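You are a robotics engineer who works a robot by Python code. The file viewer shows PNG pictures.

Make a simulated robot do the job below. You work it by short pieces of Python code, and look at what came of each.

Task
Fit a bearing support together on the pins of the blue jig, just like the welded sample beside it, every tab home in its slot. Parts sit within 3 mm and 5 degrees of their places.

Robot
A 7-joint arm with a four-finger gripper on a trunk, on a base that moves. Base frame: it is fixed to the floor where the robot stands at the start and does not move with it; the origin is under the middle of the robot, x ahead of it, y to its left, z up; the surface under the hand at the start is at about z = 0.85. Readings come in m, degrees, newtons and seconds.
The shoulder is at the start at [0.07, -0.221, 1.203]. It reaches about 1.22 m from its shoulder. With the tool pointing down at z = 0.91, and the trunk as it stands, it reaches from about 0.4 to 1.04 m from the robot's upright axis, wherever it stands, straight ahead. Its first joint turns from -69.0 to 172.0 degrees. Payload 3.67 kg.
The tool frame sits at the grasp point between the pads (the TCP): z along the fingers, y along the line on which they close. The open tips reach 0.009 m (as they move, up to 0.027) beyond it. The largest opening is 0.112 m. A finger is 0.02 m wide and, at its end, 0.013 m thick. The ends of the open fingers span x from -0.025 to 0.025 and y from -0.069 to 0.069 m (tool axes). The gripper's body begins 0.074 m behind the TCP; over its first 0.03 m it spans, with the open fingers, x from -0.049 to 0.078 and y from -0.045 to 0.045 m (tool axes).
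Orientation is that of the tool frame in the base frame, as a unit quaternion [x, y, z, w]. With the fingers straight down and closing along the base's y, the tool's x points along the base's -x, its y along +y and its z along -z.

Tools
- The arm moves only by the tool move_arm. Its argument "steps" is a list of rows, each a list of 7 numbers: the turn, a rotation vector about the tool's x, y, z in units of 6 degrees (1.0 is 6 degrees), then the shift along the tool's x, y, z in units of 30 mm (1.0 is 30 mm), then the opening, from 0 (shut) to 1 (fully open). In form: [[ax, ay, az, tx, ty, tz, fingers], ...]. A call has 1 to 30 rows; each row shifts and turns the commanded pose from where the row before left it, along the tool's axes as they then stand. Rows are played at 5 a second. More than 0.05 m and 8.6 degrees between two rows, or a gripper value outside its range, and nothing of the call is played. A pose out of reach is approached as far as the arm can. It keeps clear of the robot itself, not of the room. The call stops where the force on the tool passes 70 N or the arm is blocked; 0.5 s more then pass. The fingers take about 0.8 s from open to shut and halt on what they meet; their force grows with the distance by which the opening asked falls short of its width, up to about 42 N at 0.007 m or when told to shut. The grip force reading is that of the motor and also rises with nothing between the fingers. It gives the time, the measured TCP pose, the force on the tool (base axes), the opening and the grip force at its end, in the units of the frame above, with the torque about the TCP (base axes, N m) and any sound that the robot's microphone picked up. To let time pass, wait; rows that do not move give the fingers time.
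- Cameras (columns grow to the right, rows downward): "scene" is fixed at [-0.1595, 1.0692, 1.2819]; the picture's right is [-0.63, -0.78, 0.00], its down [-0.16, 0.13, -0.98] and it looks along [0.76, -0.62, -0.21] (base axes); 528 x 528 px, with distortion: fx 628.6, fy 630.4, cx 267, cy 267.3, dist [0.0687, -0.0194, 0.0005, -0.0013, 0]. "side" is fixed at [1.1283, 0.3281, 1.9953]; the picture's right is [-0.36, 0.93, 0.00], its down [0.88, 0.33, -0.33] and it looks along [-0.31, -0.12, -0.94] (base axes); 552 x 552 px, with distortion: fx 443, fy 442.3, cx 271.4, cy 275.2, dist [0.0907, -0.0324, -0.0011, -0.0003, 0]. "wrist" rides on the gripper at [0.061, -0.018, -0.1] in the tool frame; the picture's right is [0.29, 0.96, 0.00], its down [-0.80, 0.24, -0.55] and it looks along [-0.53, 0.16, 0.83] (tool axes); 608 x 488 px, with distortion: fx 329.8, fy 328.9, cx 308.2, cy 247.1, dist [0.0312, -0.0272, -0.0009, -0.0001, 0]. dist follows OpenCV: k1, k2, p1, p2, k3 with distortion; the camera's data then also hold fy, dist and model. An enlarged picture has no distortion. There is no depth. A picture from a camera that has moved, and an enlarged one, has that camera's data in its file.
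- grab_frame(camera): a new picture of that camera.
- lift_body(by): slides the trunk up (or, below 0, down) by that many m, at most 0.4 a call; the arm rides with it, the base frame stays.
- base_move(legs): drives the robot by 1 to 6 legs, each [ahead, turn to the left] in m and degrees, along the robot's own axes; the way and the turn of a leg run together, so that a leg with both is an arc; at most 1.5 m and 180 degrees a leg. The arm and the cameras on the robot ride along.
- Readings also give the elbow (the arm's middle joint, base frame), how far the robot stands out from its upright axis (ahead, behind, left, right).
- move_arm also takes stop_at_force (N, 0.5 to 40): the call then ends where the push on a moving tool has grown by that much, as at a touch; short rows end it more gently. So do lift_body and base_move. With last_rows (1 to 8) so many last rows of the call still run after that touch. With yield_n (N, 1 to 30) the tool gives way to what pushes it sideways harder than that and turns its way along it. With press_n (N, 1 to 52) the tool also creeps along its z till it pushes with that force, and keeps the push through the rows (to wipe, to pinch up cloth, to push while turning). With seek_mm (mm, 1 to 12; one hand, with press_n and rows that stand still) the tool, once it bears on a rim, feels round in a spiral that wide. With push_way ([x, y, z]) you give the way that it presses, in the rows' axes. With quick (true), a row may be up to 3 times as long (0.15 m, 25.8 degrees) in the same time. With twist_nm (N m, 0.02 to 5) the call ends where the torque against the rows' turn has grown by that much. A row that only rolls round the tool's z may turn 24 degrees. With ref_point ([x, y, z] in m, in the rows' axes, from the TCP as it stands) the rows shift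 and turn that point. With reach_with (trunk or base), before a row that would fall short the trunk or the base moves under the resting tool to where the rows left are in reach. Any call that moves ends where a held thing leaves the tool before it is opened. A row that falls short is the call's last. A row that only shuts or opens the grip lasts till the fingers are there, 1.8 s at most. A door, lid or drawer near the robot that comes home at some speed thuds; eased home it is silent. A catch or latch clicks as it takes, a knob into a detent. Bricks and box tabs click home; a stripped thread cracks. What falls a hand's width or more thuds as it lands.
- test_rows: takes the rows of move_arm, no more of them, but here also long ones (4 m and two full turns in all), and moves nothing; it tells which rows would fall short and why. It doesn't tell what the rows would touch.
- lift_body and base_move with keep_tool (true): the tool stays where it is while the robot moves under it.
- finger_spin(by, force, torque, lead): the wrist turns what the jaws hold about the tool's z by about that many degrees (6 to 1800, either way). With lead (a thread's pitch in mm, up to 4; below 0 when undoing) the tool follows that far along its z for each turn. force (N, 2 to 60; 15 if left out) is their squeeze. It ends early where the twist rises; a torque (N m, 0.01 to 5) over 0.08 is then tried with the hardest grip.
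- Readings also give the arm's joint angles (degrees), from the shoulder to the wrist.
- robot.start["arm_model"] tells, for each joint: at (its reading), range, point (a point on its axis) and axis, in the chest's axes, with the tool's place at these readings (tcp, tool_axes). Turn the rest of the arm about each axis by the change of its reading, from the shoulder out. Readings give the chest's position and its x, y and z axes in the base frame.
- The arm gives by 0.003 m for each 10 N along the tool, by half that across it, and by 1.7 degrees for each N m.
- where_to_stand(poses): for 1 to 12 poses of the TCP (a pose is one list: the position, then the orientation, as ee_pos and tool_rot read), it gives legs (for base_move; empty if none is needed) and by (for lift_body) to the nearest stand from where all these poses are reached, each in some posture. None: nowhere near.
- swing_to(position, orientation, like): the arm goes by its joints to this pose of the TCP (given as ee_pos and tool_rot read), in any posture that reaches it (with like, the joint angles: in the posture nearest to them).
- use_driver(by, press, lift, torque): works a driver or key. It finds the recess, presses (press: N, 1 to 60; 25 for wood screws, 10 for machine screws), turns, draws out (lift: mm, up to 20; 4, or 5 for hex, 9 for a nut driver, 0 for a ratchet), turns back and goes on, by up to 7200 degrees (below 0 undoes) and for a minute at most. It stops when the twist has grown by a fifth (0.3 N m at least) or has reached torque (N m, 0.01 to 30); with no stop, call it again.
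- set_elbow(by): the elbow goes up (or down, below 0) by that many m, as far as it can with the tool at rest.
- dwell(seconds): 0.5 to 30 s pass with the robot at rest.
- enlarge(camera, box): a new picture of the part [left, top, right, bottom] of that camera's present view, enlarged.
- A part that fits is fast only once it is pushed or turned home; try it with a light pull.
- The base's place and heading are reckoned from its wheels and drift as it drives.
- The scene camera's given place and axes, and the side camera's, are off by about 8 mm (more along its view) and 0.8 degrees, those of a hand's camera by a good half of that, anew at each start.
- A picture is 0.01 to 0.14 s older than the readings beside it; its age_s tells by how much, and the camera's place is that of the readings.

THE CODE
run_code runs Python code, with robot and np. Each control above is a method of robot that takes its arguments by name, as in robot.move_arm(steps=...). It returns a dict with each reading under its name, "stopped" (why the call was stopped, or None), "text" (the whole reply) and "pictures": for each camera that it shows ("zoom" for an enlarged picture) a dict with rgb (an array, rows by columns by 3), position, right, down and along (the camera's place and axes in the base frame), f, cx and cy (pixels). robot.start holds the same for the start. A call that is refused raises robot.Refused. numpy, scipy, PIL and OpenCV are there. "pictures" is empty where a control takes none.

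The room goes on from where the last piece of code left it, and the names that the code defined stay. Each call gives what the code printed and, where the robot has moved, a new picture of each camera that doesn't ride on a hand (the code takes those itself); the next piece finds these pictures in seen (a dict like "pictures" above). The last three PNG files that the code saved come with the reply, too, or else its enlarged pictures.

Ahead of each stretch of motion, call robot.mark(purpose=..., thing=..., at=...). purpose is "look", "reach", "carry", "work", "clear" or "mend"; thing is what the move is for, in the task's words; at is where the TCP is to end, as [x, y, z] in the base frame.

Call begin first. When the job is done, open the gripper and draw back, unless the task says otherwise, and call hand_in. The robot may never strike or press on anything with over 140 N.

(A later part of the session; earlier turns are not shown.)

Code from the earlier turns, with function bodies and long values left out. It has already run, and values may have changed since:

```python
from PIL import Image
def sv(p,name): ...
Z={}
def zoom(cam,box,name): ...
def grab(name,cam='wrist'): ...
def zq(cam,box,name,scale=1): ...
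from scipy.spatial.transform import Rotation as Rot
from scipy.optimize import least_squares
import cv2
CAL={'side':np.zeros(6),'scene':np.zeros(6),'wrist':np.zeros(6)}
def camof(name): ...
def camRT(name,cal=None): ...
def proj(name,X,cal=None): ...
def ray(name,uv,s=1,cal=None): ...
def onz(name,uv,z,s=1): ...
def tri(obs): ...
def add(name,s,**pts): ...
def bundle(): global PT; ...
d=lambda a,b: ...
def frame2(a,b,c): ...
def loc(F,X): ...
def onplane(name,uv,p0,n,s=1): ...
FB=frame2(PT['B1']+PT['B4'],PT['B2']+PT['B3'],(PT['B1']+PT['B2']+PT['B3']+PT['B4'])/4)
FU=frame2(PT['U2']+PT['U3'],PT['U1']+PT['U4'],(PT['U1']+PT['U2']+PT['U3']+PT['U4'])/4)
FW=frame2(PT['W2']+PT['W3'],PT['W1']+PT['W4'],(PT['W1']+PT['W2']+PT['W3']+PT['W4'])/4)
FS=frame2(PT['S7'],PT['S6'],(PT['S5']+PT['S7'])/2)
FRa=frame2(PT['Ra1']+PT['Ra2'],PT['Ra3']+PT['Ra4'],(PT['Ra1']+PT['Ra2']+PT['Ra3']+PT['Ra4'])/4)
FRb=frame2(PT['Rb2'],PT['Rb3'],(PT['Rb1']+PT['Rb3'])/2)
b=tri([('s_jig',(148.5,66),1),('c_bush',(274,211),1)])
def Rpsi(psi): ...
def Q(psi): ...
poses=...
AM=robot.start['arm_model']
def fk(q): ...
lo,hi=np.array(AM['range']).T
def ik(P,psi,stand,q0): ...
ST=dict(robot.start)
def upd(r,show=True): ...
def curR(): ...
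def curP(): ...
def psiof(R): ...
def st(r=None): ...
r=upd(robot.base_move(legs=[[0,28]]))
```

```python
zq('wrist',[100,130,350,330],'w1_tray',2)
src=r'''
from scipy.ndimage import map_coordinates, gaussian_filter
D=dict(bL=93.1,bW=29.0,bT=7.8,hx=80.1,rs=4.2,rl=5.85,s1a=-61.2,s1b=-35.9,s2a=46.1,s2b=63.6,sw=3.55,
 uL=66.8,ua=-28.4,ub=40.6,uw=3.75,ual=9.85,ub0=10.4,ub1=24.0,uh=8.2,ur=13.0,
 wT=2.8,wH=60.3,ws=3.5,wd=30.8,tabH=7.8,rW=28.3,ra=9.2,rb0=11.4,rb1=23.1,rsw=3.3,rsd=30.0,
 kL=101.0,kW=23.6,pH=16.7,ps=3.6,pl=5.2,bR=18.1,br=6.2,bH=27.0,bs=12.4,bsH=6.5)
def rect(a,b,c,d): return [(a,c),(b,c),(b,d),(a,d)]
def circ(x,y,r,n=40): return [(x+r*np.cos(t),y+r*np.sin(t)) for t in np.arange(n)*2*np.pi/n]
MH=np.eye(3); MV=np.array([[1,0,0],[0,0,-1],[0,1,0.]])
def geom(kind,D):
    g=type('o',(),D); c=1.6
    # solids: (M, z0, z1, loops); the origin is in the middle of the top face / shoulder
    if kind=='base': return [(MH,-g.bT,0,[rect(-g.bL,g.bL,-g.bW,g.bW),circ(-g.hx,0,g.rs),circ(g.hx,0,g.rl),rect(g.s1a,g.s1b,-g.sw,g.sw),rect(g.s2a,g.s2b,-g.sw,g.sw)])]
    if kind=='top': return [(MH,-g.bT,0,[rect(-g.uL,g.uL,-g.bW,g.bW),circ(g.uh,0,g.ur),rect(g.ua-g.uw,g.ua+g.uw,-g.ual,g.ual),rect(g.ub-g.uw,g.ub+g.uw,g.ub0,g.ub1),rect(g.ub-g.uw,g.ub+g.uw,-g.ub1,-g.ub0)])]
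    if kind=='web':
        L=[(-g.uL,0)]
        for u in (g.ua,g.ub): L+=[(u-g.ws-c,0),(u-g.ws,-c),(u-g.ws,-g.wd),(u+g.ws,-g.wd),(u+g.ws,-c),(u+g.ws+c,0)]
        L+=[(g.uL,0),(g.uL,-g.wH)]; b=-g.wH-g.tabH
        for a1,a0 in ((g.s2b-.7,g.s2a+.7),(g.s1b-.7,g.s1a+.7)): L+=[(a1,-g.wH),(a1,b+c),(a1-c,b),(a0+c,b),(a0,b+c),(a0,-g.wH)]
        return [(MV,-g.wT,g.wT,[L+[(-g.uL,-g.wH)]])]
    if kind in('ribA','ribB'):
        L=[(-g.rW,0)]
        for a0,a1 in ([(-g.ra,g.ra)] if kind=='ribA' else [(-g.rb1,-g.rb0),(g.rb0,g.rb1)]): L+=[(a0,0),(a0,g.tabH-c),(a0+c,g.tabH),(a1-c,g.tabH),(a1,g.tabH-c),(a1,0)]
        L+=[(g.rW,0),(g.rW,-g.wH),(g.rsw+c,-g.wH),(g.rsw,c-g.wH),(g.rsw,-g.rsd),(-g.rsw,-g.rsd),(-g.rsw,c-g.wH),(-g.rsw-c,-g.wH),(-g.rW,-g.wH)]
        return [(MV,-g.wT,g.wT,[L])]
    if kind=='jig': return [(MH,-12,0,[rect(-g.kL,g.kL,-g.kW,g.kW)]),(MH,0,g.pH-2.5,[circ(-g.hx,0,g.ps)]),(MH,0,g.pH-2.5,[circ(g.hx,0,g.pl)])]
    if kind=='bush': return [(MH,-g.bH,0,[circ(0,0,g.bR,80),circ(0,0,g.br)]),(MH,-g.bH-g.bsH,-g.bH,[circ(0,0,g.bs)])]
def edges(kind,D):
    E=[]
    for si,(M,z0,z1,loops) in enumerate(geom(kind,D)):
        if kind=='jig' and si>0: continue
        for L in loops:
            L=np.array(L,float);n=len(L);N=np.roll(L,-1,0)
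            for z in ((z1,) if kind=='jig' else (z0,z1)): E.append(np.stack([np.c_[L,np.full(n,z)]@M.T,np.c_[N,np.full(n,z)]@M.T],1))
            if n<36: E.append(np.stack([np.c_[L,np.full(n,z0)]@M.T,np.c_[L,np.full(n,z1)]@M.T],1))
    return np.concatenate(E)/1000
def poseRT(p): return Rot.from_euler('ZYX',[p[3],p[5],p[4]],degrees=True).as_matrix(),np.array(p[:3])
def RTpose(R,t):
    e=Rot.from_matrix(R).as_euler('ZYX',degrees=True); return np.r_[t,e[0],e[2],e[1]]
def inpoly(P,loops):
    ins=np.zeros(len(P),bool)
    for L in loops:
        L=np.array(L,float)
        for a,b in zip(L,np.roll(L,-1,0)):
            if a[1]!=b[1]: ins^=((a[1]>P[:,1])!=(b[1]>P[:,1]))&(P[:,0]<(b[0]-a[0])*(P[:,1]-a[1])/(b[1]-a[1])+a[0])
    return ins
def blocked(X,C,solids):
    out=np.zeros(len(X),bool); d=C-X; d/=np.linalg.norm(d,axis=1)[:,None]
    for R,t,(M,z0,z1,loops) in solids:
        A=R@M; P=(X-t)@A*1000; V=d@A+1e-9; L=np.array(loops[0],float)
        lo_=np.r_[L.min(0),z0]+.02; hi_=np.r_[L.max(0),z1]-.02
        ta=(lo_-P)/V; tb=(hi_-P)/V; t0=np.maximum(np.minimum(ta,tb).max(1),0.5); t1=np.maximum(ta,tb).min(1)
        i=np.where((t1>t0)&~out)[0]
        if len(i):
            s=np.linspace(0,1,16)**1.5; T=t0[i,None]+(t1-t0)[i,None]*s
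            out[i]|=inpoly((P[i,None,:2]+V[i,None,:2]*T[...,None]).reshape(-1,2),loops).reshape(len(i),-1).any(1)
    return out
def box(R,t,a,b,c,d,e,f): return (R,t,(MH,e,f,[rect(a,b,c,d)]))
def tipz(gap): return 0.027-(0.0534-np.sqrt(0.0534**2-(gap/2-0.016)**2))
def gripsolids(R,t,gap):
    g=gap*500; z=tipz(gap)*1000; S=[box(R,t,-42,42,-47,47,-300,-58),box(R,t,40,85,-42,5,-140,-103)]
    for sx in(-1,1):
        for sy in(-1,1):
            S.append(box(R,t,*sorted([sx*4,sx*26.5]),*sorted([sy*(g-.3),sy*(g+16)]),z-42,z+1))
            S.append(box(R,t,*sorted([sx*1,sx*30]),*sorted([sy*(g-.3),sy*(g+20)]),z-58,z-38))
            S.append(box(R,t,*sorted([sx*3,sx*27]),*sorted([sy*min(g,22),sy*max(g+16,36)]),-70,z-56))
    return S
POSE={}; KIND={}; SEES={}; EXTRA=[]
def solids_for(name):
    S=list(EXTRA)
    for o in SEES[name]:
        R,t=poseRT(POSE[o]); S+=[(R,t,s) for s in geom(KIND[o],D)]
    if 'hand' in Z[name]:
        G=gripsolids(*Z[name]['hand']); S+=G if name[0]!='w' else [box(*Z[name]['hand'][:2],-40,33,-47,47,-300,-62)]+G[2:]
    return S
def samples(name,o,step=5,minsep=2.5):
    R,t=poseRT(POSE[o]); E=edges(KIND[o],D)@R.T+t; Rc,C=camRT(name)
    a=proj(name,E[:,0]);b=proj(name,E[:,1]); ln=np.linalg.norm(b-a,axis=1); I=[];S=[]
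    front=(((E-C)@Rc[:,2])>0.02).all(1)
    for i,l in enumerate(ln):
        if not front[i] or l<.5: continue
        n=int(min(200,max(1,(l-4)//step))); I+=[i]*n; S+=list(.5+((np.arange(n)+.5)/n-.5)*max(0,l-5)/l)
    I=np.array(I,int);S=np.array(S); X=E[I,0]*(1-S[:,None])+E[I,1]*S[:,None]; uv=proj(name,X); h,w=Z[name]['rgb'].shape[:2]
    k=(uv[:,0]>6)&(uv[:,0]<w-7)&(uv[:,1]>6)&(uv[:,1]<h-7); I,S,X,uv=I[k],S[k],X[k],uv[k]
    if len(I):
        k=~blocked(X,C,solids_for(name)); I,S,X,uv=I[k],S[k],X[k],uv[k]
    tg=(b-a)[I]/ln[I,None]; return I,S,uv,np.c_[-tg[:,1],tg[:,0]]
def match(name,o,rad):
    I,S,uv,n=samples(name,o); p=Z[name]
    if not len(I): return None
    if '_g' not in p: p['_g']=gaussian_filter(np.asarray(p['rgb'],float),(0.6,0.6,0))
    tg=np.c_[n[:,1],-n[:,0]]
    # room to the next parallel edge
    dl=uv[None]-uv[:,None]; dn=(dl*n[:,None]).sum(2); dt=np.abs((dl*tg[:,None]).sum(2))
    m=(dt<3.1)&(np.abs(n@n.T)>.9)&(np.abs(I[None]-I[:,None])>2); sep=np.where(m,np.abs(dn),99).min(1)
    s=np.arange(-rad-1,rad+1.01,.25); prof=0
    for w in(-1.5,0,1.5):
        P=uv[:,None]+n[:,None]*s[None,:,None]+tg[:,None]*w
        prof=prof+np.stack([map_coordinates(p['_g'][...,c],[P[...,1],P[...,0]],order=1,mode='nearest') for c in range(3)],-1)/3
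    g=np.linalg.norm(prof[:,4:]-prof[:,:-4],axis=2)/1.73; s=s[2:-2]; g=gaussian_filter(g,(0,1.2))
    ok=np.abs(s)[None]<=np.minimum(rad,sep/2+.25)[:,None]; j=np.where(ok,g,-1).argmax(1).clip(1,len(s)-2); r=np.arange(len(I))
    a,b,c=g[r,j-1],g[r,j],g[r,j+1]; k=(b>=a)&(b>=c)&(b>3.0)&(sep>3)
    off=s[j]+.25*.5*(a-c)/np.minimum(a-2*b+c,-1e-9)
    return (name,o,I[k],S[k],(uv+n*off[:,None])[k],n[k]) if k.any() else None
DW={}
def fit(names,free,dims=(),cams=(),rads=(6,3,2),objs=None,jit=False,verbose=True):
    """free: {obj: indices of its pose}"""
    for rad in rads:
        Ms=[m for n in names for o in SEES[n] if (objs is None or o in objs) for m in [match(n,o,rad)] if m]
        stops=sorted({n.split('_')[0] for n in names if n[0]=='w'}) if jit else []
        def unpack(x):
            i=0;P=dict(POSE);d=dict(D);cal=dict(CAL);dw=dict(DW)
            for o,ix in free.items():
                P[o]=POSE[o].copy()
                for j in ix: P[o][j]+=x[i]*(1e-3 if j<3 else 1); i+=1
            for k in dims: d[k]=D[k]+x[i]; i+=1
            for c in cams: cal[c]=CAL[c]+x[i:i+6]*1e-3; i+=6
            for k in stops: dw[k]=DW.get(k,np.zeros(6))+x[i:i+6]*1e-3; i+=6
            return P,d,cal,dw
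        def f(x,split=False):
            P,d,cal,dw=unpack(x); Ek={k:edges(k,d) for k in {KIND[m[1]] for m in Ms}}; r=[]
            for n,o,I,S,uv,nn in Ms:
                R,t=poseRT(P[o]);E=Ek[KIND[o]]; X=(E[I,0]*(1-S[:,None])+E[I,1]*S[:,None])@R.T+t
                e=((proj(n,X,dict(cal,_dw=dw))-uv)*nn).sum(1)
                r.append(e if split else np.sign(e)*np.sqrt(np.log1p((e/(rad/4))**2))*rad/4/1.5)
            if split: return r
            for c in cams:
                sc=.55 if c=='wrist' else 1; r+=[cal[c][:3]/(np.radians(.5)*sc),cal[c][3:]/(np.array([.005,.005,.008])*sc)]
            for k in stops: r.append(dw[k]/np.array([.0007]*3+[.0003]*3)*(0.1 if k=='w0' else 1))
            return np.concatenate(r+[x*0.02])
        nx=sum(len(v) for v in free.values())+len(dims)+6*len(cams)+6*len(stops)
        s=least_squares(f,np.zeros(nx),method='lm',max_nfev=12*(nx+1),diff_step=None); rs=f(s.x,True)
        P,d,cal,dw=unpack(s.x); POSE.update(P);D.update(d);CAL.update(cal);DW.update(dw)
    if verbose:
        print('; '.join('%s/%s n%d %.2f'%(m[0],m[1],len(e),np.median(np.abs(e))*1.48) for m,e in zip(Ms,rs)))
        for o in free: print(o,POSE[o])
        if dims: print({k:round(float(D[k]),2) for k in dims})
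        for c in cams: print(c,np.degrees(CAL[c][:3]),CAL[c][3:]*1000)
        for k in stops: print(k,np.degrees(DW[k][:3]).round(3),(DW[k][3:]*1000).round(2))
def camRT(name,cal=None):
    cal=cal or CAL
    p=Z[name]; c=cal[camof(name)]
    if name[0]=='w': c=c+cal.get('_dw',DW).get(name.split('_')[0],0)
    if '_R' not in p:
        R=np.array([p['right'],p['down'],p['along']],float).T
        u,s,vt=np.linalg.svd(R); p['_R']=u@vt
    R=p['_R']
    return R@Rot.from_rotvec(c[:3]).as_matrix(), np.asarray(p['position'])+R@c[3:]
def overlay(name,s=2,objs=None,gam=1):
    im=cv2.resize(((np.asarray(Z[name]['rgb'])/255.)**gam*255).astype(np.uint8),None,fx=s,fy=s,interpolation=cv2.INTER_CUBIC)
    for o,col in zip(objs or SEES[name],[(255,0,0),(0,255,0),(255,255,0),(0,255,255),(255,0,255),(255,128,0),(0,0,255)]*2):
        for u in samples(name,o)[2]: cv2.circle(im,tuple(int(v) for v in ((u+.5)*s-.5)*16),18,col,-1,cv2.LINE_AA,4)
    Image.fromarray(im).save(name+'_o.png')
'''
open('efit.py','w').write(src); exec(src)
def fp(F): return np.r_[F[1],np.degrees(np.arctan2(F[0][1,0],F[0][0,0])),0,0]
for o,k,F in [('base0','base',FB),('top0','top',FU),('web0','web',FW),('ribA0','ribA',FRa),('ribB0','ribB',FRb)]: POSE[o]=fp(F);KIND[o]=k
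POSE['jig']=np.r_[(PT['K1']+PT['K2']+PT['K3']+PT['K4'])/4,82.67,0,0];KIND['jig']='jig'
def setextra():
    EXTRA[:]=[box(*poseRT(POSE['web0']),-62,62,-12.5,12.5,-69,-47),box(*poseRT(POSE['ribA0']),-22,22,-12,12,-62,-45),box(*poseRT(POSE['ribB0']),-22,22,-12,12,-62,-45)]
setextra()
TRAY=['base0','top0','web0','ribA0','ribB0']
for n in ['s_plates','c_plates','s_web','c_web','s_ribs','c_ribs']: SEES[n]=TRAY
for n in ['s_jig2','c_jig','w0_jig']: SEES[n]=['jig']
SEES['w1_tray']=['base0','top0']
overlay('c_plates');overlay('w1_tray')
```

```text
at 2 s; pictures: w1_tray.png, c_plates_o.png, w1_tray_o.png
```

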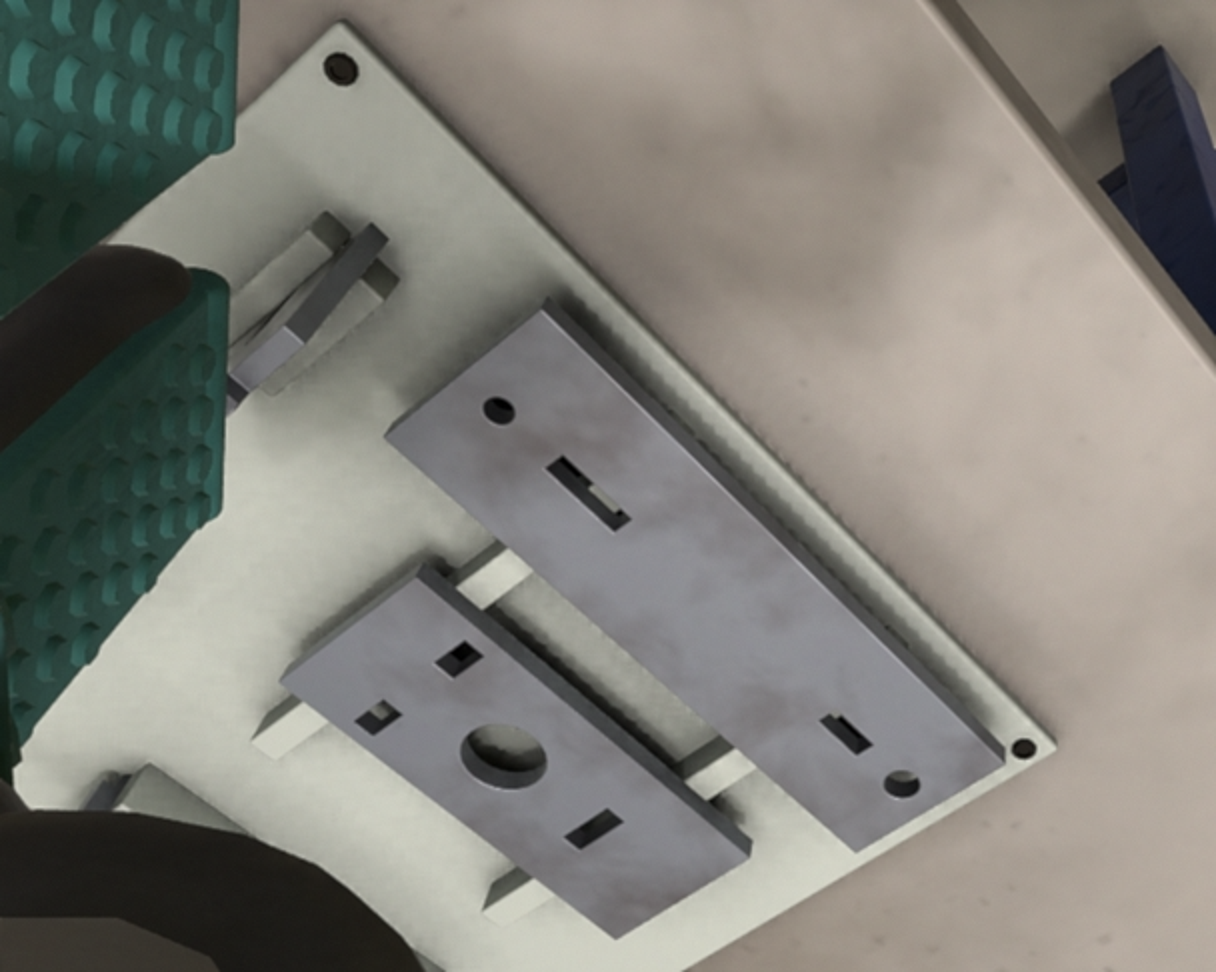

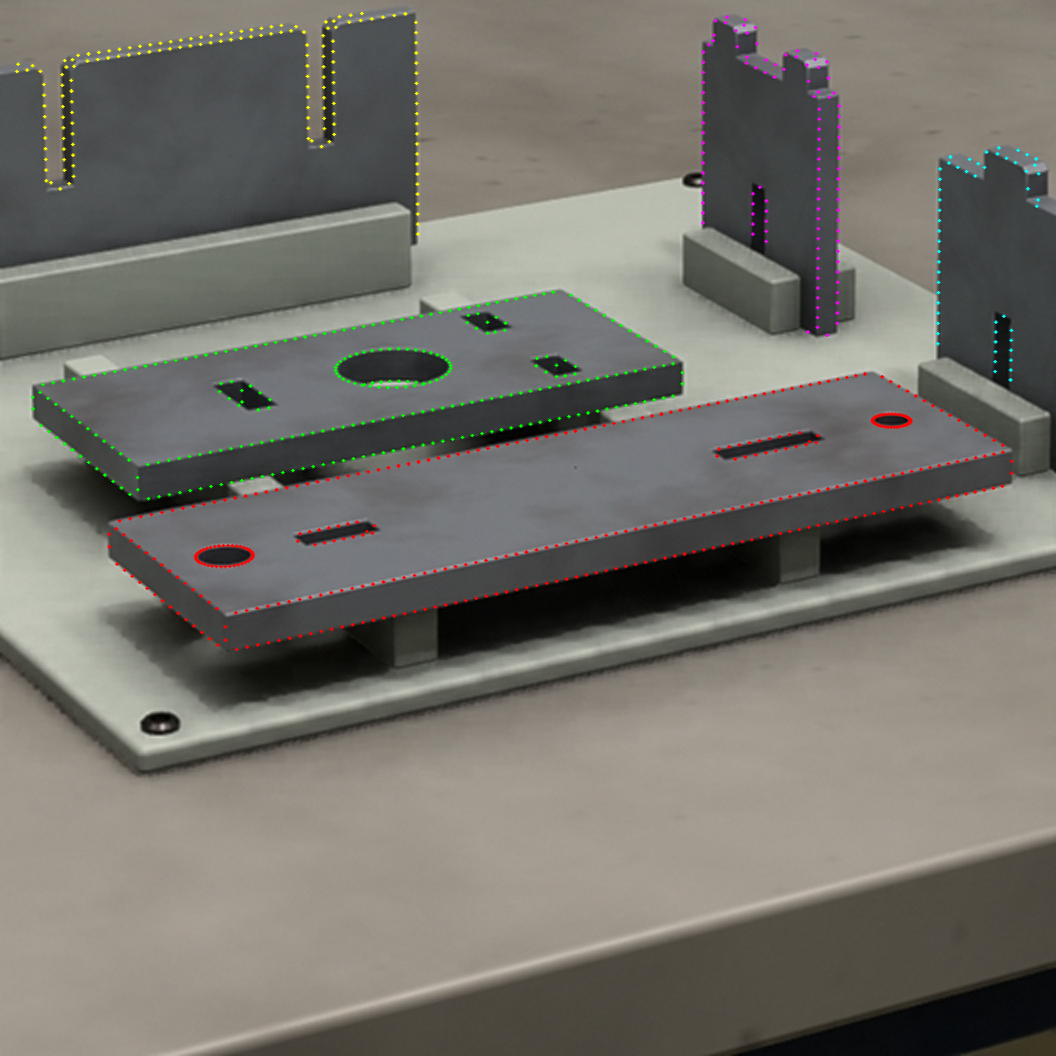

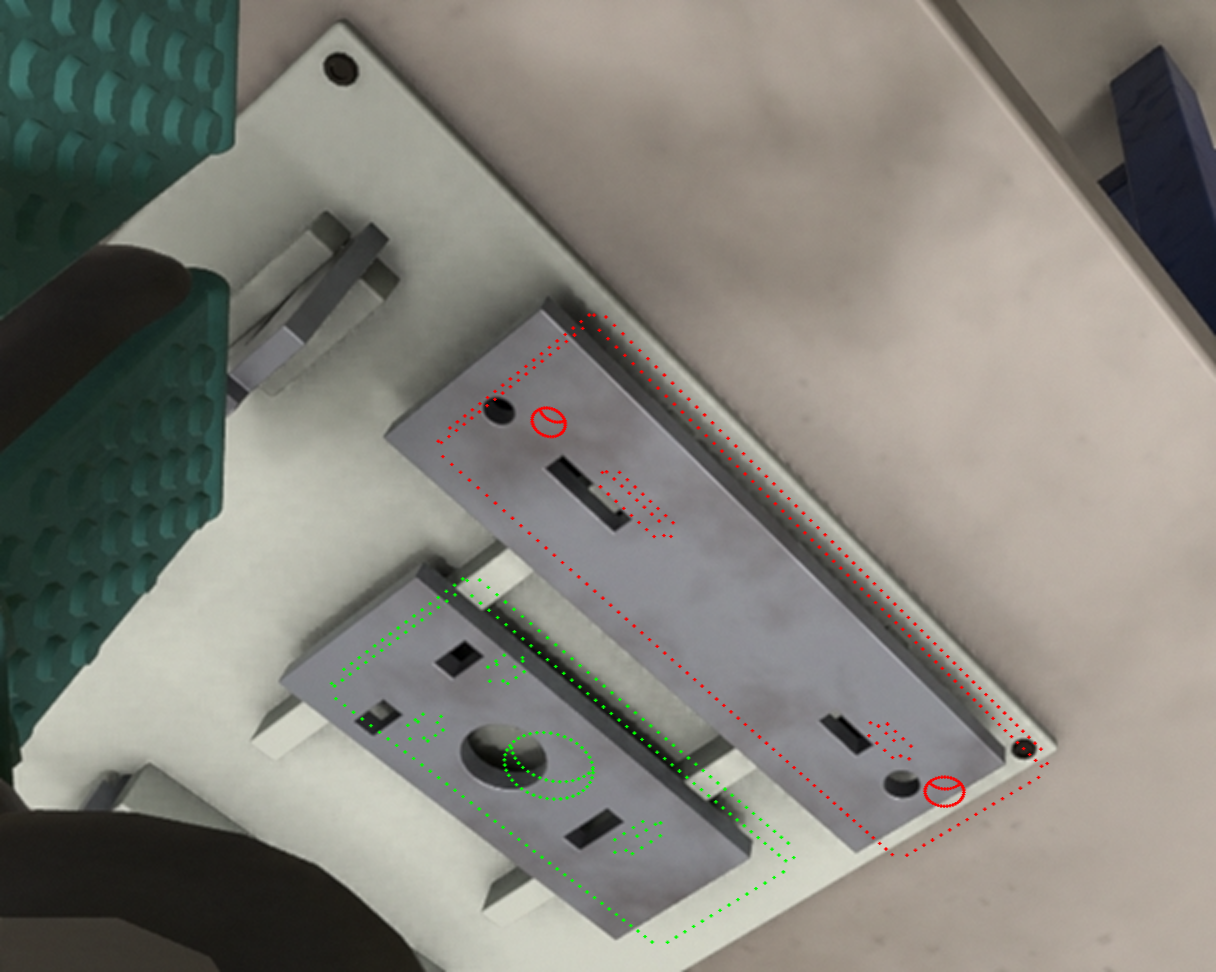

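```python
o1=dict(B1=(543,310),B2=(1004,762),B3=(857,852),B4=(385,436),Hs=(499,410),Hl=(902,784),U1=(417,574),U2=(751,856),U3=(617,938),U4=(280,681),T1=(341,69),T2=(1023,749))
def f(x):
    R=Rot.from_euler('z',x[2],degrees=True).as_matrix()
    X=np.array([PT[k] for k in o1])@R.T+[x[0]*1e-3,x[1]*1e-3,0]
    return np.r_[(proj('w1_tray',X)-((np.array(list(o1.values()))+.5)/2-.5)).ravel(),x[:2]/3]
s=least_squares(f,np.zeros(3)); print(s.x,s.fun)
ODO=(Rot.from_euler('z',s.x[2],degrees=True).as_matrix(),np.r_[s.x[:2]*1e-3,0])
for o in POSE: R,t=poseRT(POSE[o]); POSE[o]=RTpose(ODO[0]@R,ODO[0]@t+ODO[1])
def camRT(name,cal=None):
    cal=cal or CAL
    p=Z[name]; c=cal[camof(name)]
    if name[0]=='w': c=c+cal.get('_dw',DW).get(name.split('_')[0],0)
    if '_R' not in p:
        R=np.array([p['right'],p['down'],p['along']],float).T
        u,s,vt=np.linalg.svd(R); p['_R']=u@vt
    R=p['_R']; t=np.asarray(p['position'])
    if name[0]!='w' or name.split('_')[0]=='w0': R,t=ODO[0]@R,ODO[0]@t+ODO[1]
    return R@Rot.from_rotvec(c[:3]).as_matrix(), t+R@c[3:]
setextra()
import time; t0=time.time()
NAMES=['s_plates','c_plates','s_web','c_web','s_ribs','c_ribs','s_jig2','c_jig','w0_jig','w1_tray']
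FREE={o:[0,1,2,3] for o in TRAY+['jig']}
DIMS='bL bW bT hx rs rl s1a s1b s2a s2b sw uL ua ub uw ual ub0 ub1 uh ur wT ws rW ra rb0 rb1 rsw kL kW tabH'.split()
fit(NAMES,FREE,DIMS,['side','scene','wrist'],rads=(3,2),jit=True); print(time.time()-t0)
```

```text
[ 2.5121 -5.1367 -0.4594] [-0.3273 -1.3309  0.4557  1.3611 -0.1729  0.2783  0.1741 -0.3855  0.4514 -0.3637  0.2553  0.0039 -0.1642  0.7808 -0.5611  0.8815 -0.5327  0.4363  0.2738
 -0.2459  0.1051 -0.5864  0.2998  0.6115  0.8374 -1.7122]
s_plates/base0 n474 0.51; s_plates/top0 n337 0.33; s_plates/ribA0 n26 0.39; c_plates/base0 n379 0.31; c_plates/top0 n258 0.22; c_plates/web0 n151 0.27; c_plates/ribA0 n52 0.38; c_plates/ribB0 n106 0.34; s_web/top0 n61 0.22; s_web/web0 n225 0.67; c_web/base0 n57 0.23; c_web/top0 n289 0.18; c_web/web0 n370 0.35; s_ribs/base0 n129 0.35; s_ribs/top0 n96 0.23; s_ribs/ribA0 n104 0.49; s_ribs/ribB0 n110 0.66; c_ribs/base0 n288 0.49; c_ribs/top0 n87 0.29; c_ribs/ribA0 n168 0.33; c_ribs/ribB0 n173 0.49; s_jig2/jig n170 0.35; c_jig/jig n132 0.49; w0_jig/jig n195 0.15; w1_tray/base0 n304 0.25; w1_tray/top0 n254 0.22
base0 [ 0.7223  0.4318  0.8723 82.2585  0.      0.    ]
top0 [  0.8082   0.428    0.872  -97.747    0.       0.    ]
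web0 [  0.925    0.407    0.9173 -97.7759   0.       0.    ]
ribA0 [ 0.7316  0.3005  0.9105 -7.8314  0.      0.    ]
ribB0 [ 0.8422  0.2855  0.91   -7.9656  0.      0.    ]
jig [ 0.6997  0.0695  0.874  82.2753  0.      0.    ]
{'bL': 92.89, 'bW': 29.3, 'bT': 7.72, 'hx': 80.08, 'rs': 4.04, 'rl': 5.5, 's1a': -60.98, 's1b': -36.06, 's2a': 46.11, 's2b': 62.95, 'sw': 3.42, 'uL': 66.59, 'ua': -28.32, 'ub': 40.46, 'uw': 3.67, 'ual': 9.73, 'ub0': 10.64, 'ub1': 23.87, 'uh': 8.17, 'ur': 12.56, 'wT': 2.86, 'ws': 3.43, 'rW': 28.35, 'ra': 9.03, 'rb0': 11.29, 'rb1': 23.22, 'rsw': 3.34, 'kL': 100.58, 'kW': 23.73, 'tabH': 7.76}
side [0.6486 0.5599 0.1523] [  1.4196   5.5432 -10.0969]
scene [-0.8892  0.638  -0.8248] [ 4.5101 -2.6009  8.1322]
wrist [-0.1241  0.3487  0.364 ] [ 1.7907 -0.6095  2.446 ]
w0 [ 0.213  0.071 -0.042] [-1.69 -0.19  1.64]
w1 [-0.005  0.007  0.008] [ 0.04 -0.01 -0.01]
10.352421760559082
at 2 s; pictures: none, as the robot has not moved
```

```python
from scipy.spatial.transform import Slerp
GRIP=[1.0]
def rounded(W,rad):
    W=[np.array(w,float) for w in W]; out=[W[0]]
    for i in range(1,len(W)-1):
        a,b,c=W[i-1],W[i],W[i+1]; la,lc=np.linalg.norm(a-b),np.linalg.norm(c-b)
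        ra=min(rad,la*(1 if i==1 else .5)); rc=min(rad,lc*(1 if i==len(W)-2 else .5))
        p,q=b+(a-b)/la*ra,b+(c-b)/lc*rc
        out+=[(1-s)**2*p+2*s*(1-s)*b+s*s*q for s in np.linspace(0,1,20)]
    return np.array(out+[W[-1]])
def ease(s,a=.25):
    s=np.clip(s,0,1); v=1/(1-a)
    return np.where(s<a,v*s*s/(2*a),np.where(s>1-a,1-v*(1-s)**2/(2*a),v*(s-a/2)))
def torows(Ps,Rs,gs):
    return [[float(v) for v in np.r_[np.degrees(Rot.from_matrix(Rs[i].T@Rs[i+1]).as_rotvec())/6,Rs[i].T@(Ps[i+1]-Ps[i])/.03,gs[i+1]]] for i in range(len(Ps)-1)]
def plan(W,R1=None,g=None,v=.17,rad=.04,turn=None,rspan=(0,1),gspan=(0,.7),n=None,start=None):
    P0,R0=start or (curP(),curR()); R1=R0 if R1 is None else R1; g=GRIP[0] if g is None else g
    C=rounded([P0]+list(W),rad); L=np.r_[0,np.cumsum(np.linalg.norm(np.diff(C,axis=0),axis=1))]
    dp=(psiof(R1)-psiof(R0)+180)%360-180
    if turn is not None: dp+=360*round((turn-dp)/360)
    rest=Rot.from_matrix((Rot.from_euler('z',dp,degrees=True).as_matrix()@R0).T@R1).as_rotvec()
    n=n or int(max(1,np.ceil(L[-1]/.75/(v*.2)),np.ceil(abs(dp)/.88/8.3/(rspan[1]-rspan[0]))))
    s=np.arange(n+1)/n; Ps=np.stack([np.interp(ease(s)*L[-1],L,C[:,k]) for k in range(3)],1)
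    Rs=[Rot.from_euler('z',dp*e,degrees=True).as_matrix()@R0@Rot.from_rotvec(rest*e).as_matrix() for e in ease((s-rspan[0])/(rspan[1]-rspan[0]),.12)]
    gs=GRIP[0]+(g-GRIP[0])*np.clip((s-gspan[0])/(gspan[1]-gspan[0]),0,1)
    return torows(Ps,Rs,gs)
def play(rows,**kw):
    r=robot.move_arm(steps=rows,**kw); GRIP[0]=rows[-1][6]; return upd(r)
def shot(name,sees,box=None,scale=1):
    cam=camof(name); p=zq(cam,[int(round(b)) for b in box],name,scale) if box is not None else grab(name,cam)
    p['hand']=(curR(),curP(),ST['finger_gap']); SEES[name]=list(sees); return p
tgt=np.r_[POSE['base0'][:2],0.955]
rows=plan([tgt+[0,0,.05],tgt],Rpsi(262.26),g=.66,rad=.05,rspan=(0,.85))
print(len(rows),robot.test_rows(steps=rows)['text'])
robot.mark(purpose='reach',thing='base plate',at=list(tgt))
r=play(rows); print(tgt)
shot('w2',TRAY); overlay('w2')
```

```text
12 every row is in reach
t 4.7 pos [0.7228 0.431  0.9539] psi 262.05 ztilt [ 0.06 -0.25] F [-0.5, 0.0, 0.1] T [0.0, 0.0, -0.01] gap 0.0729 grip 0.1 stop None
   q [122.5, -1.7, 29.5, 79.5, -31.4, -51.1, -15.0]
   > joints allow a turn about the tool's z of: [120.0, -170.0]
[0.7223 0.4318 0.955 ]
at 5 s; pictures: scene, side, w2.png, w2_o.png
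```

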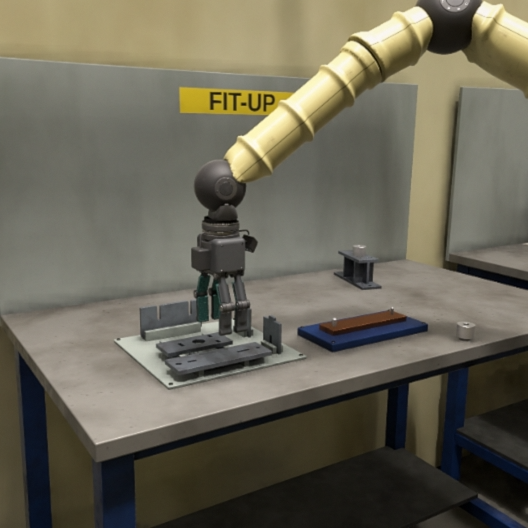

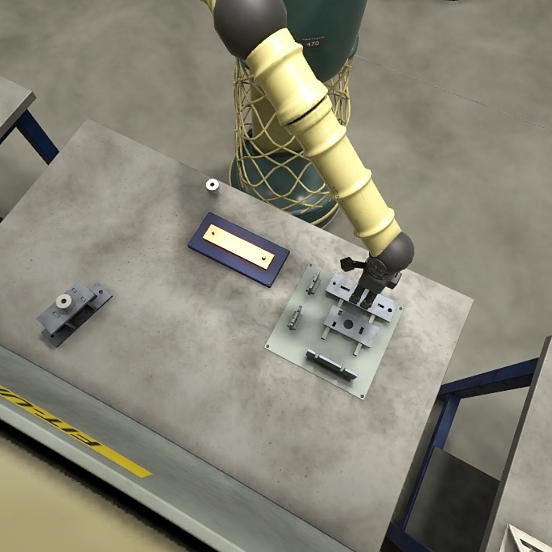

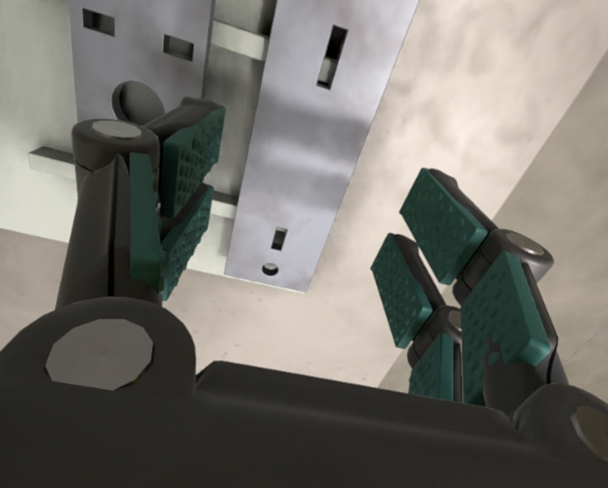

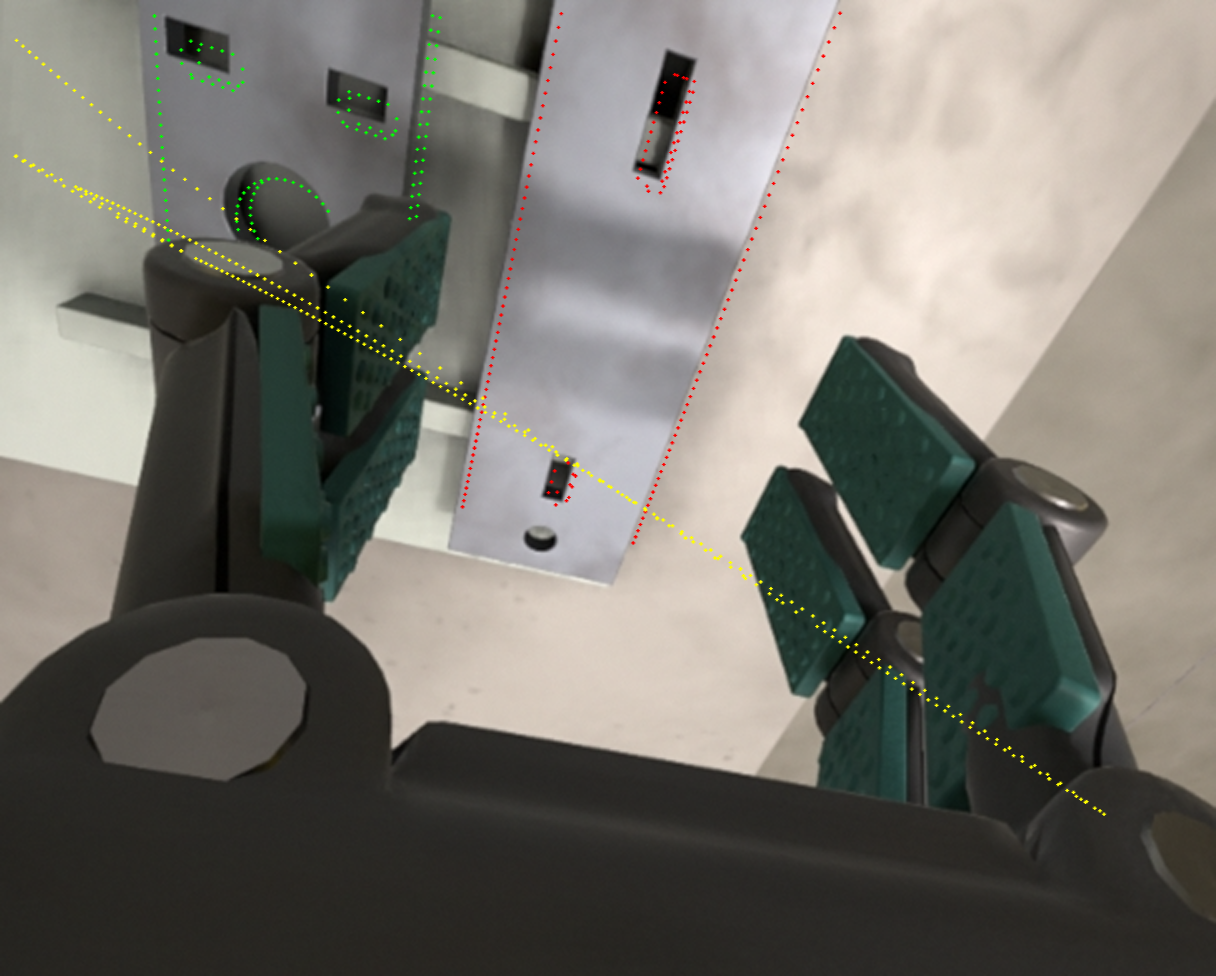

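```python
shot('w2_a',['base0','top0'],[130,60,520,373],2)
shot('c2_grip',TRAY,[180,260,268,348],2)
shot('s2_grip',TRAY,[325,245,405,325],2)
```

```text
at 5 s; pictures: w2_a.png, c2_grip.png, s2_grip.png
```

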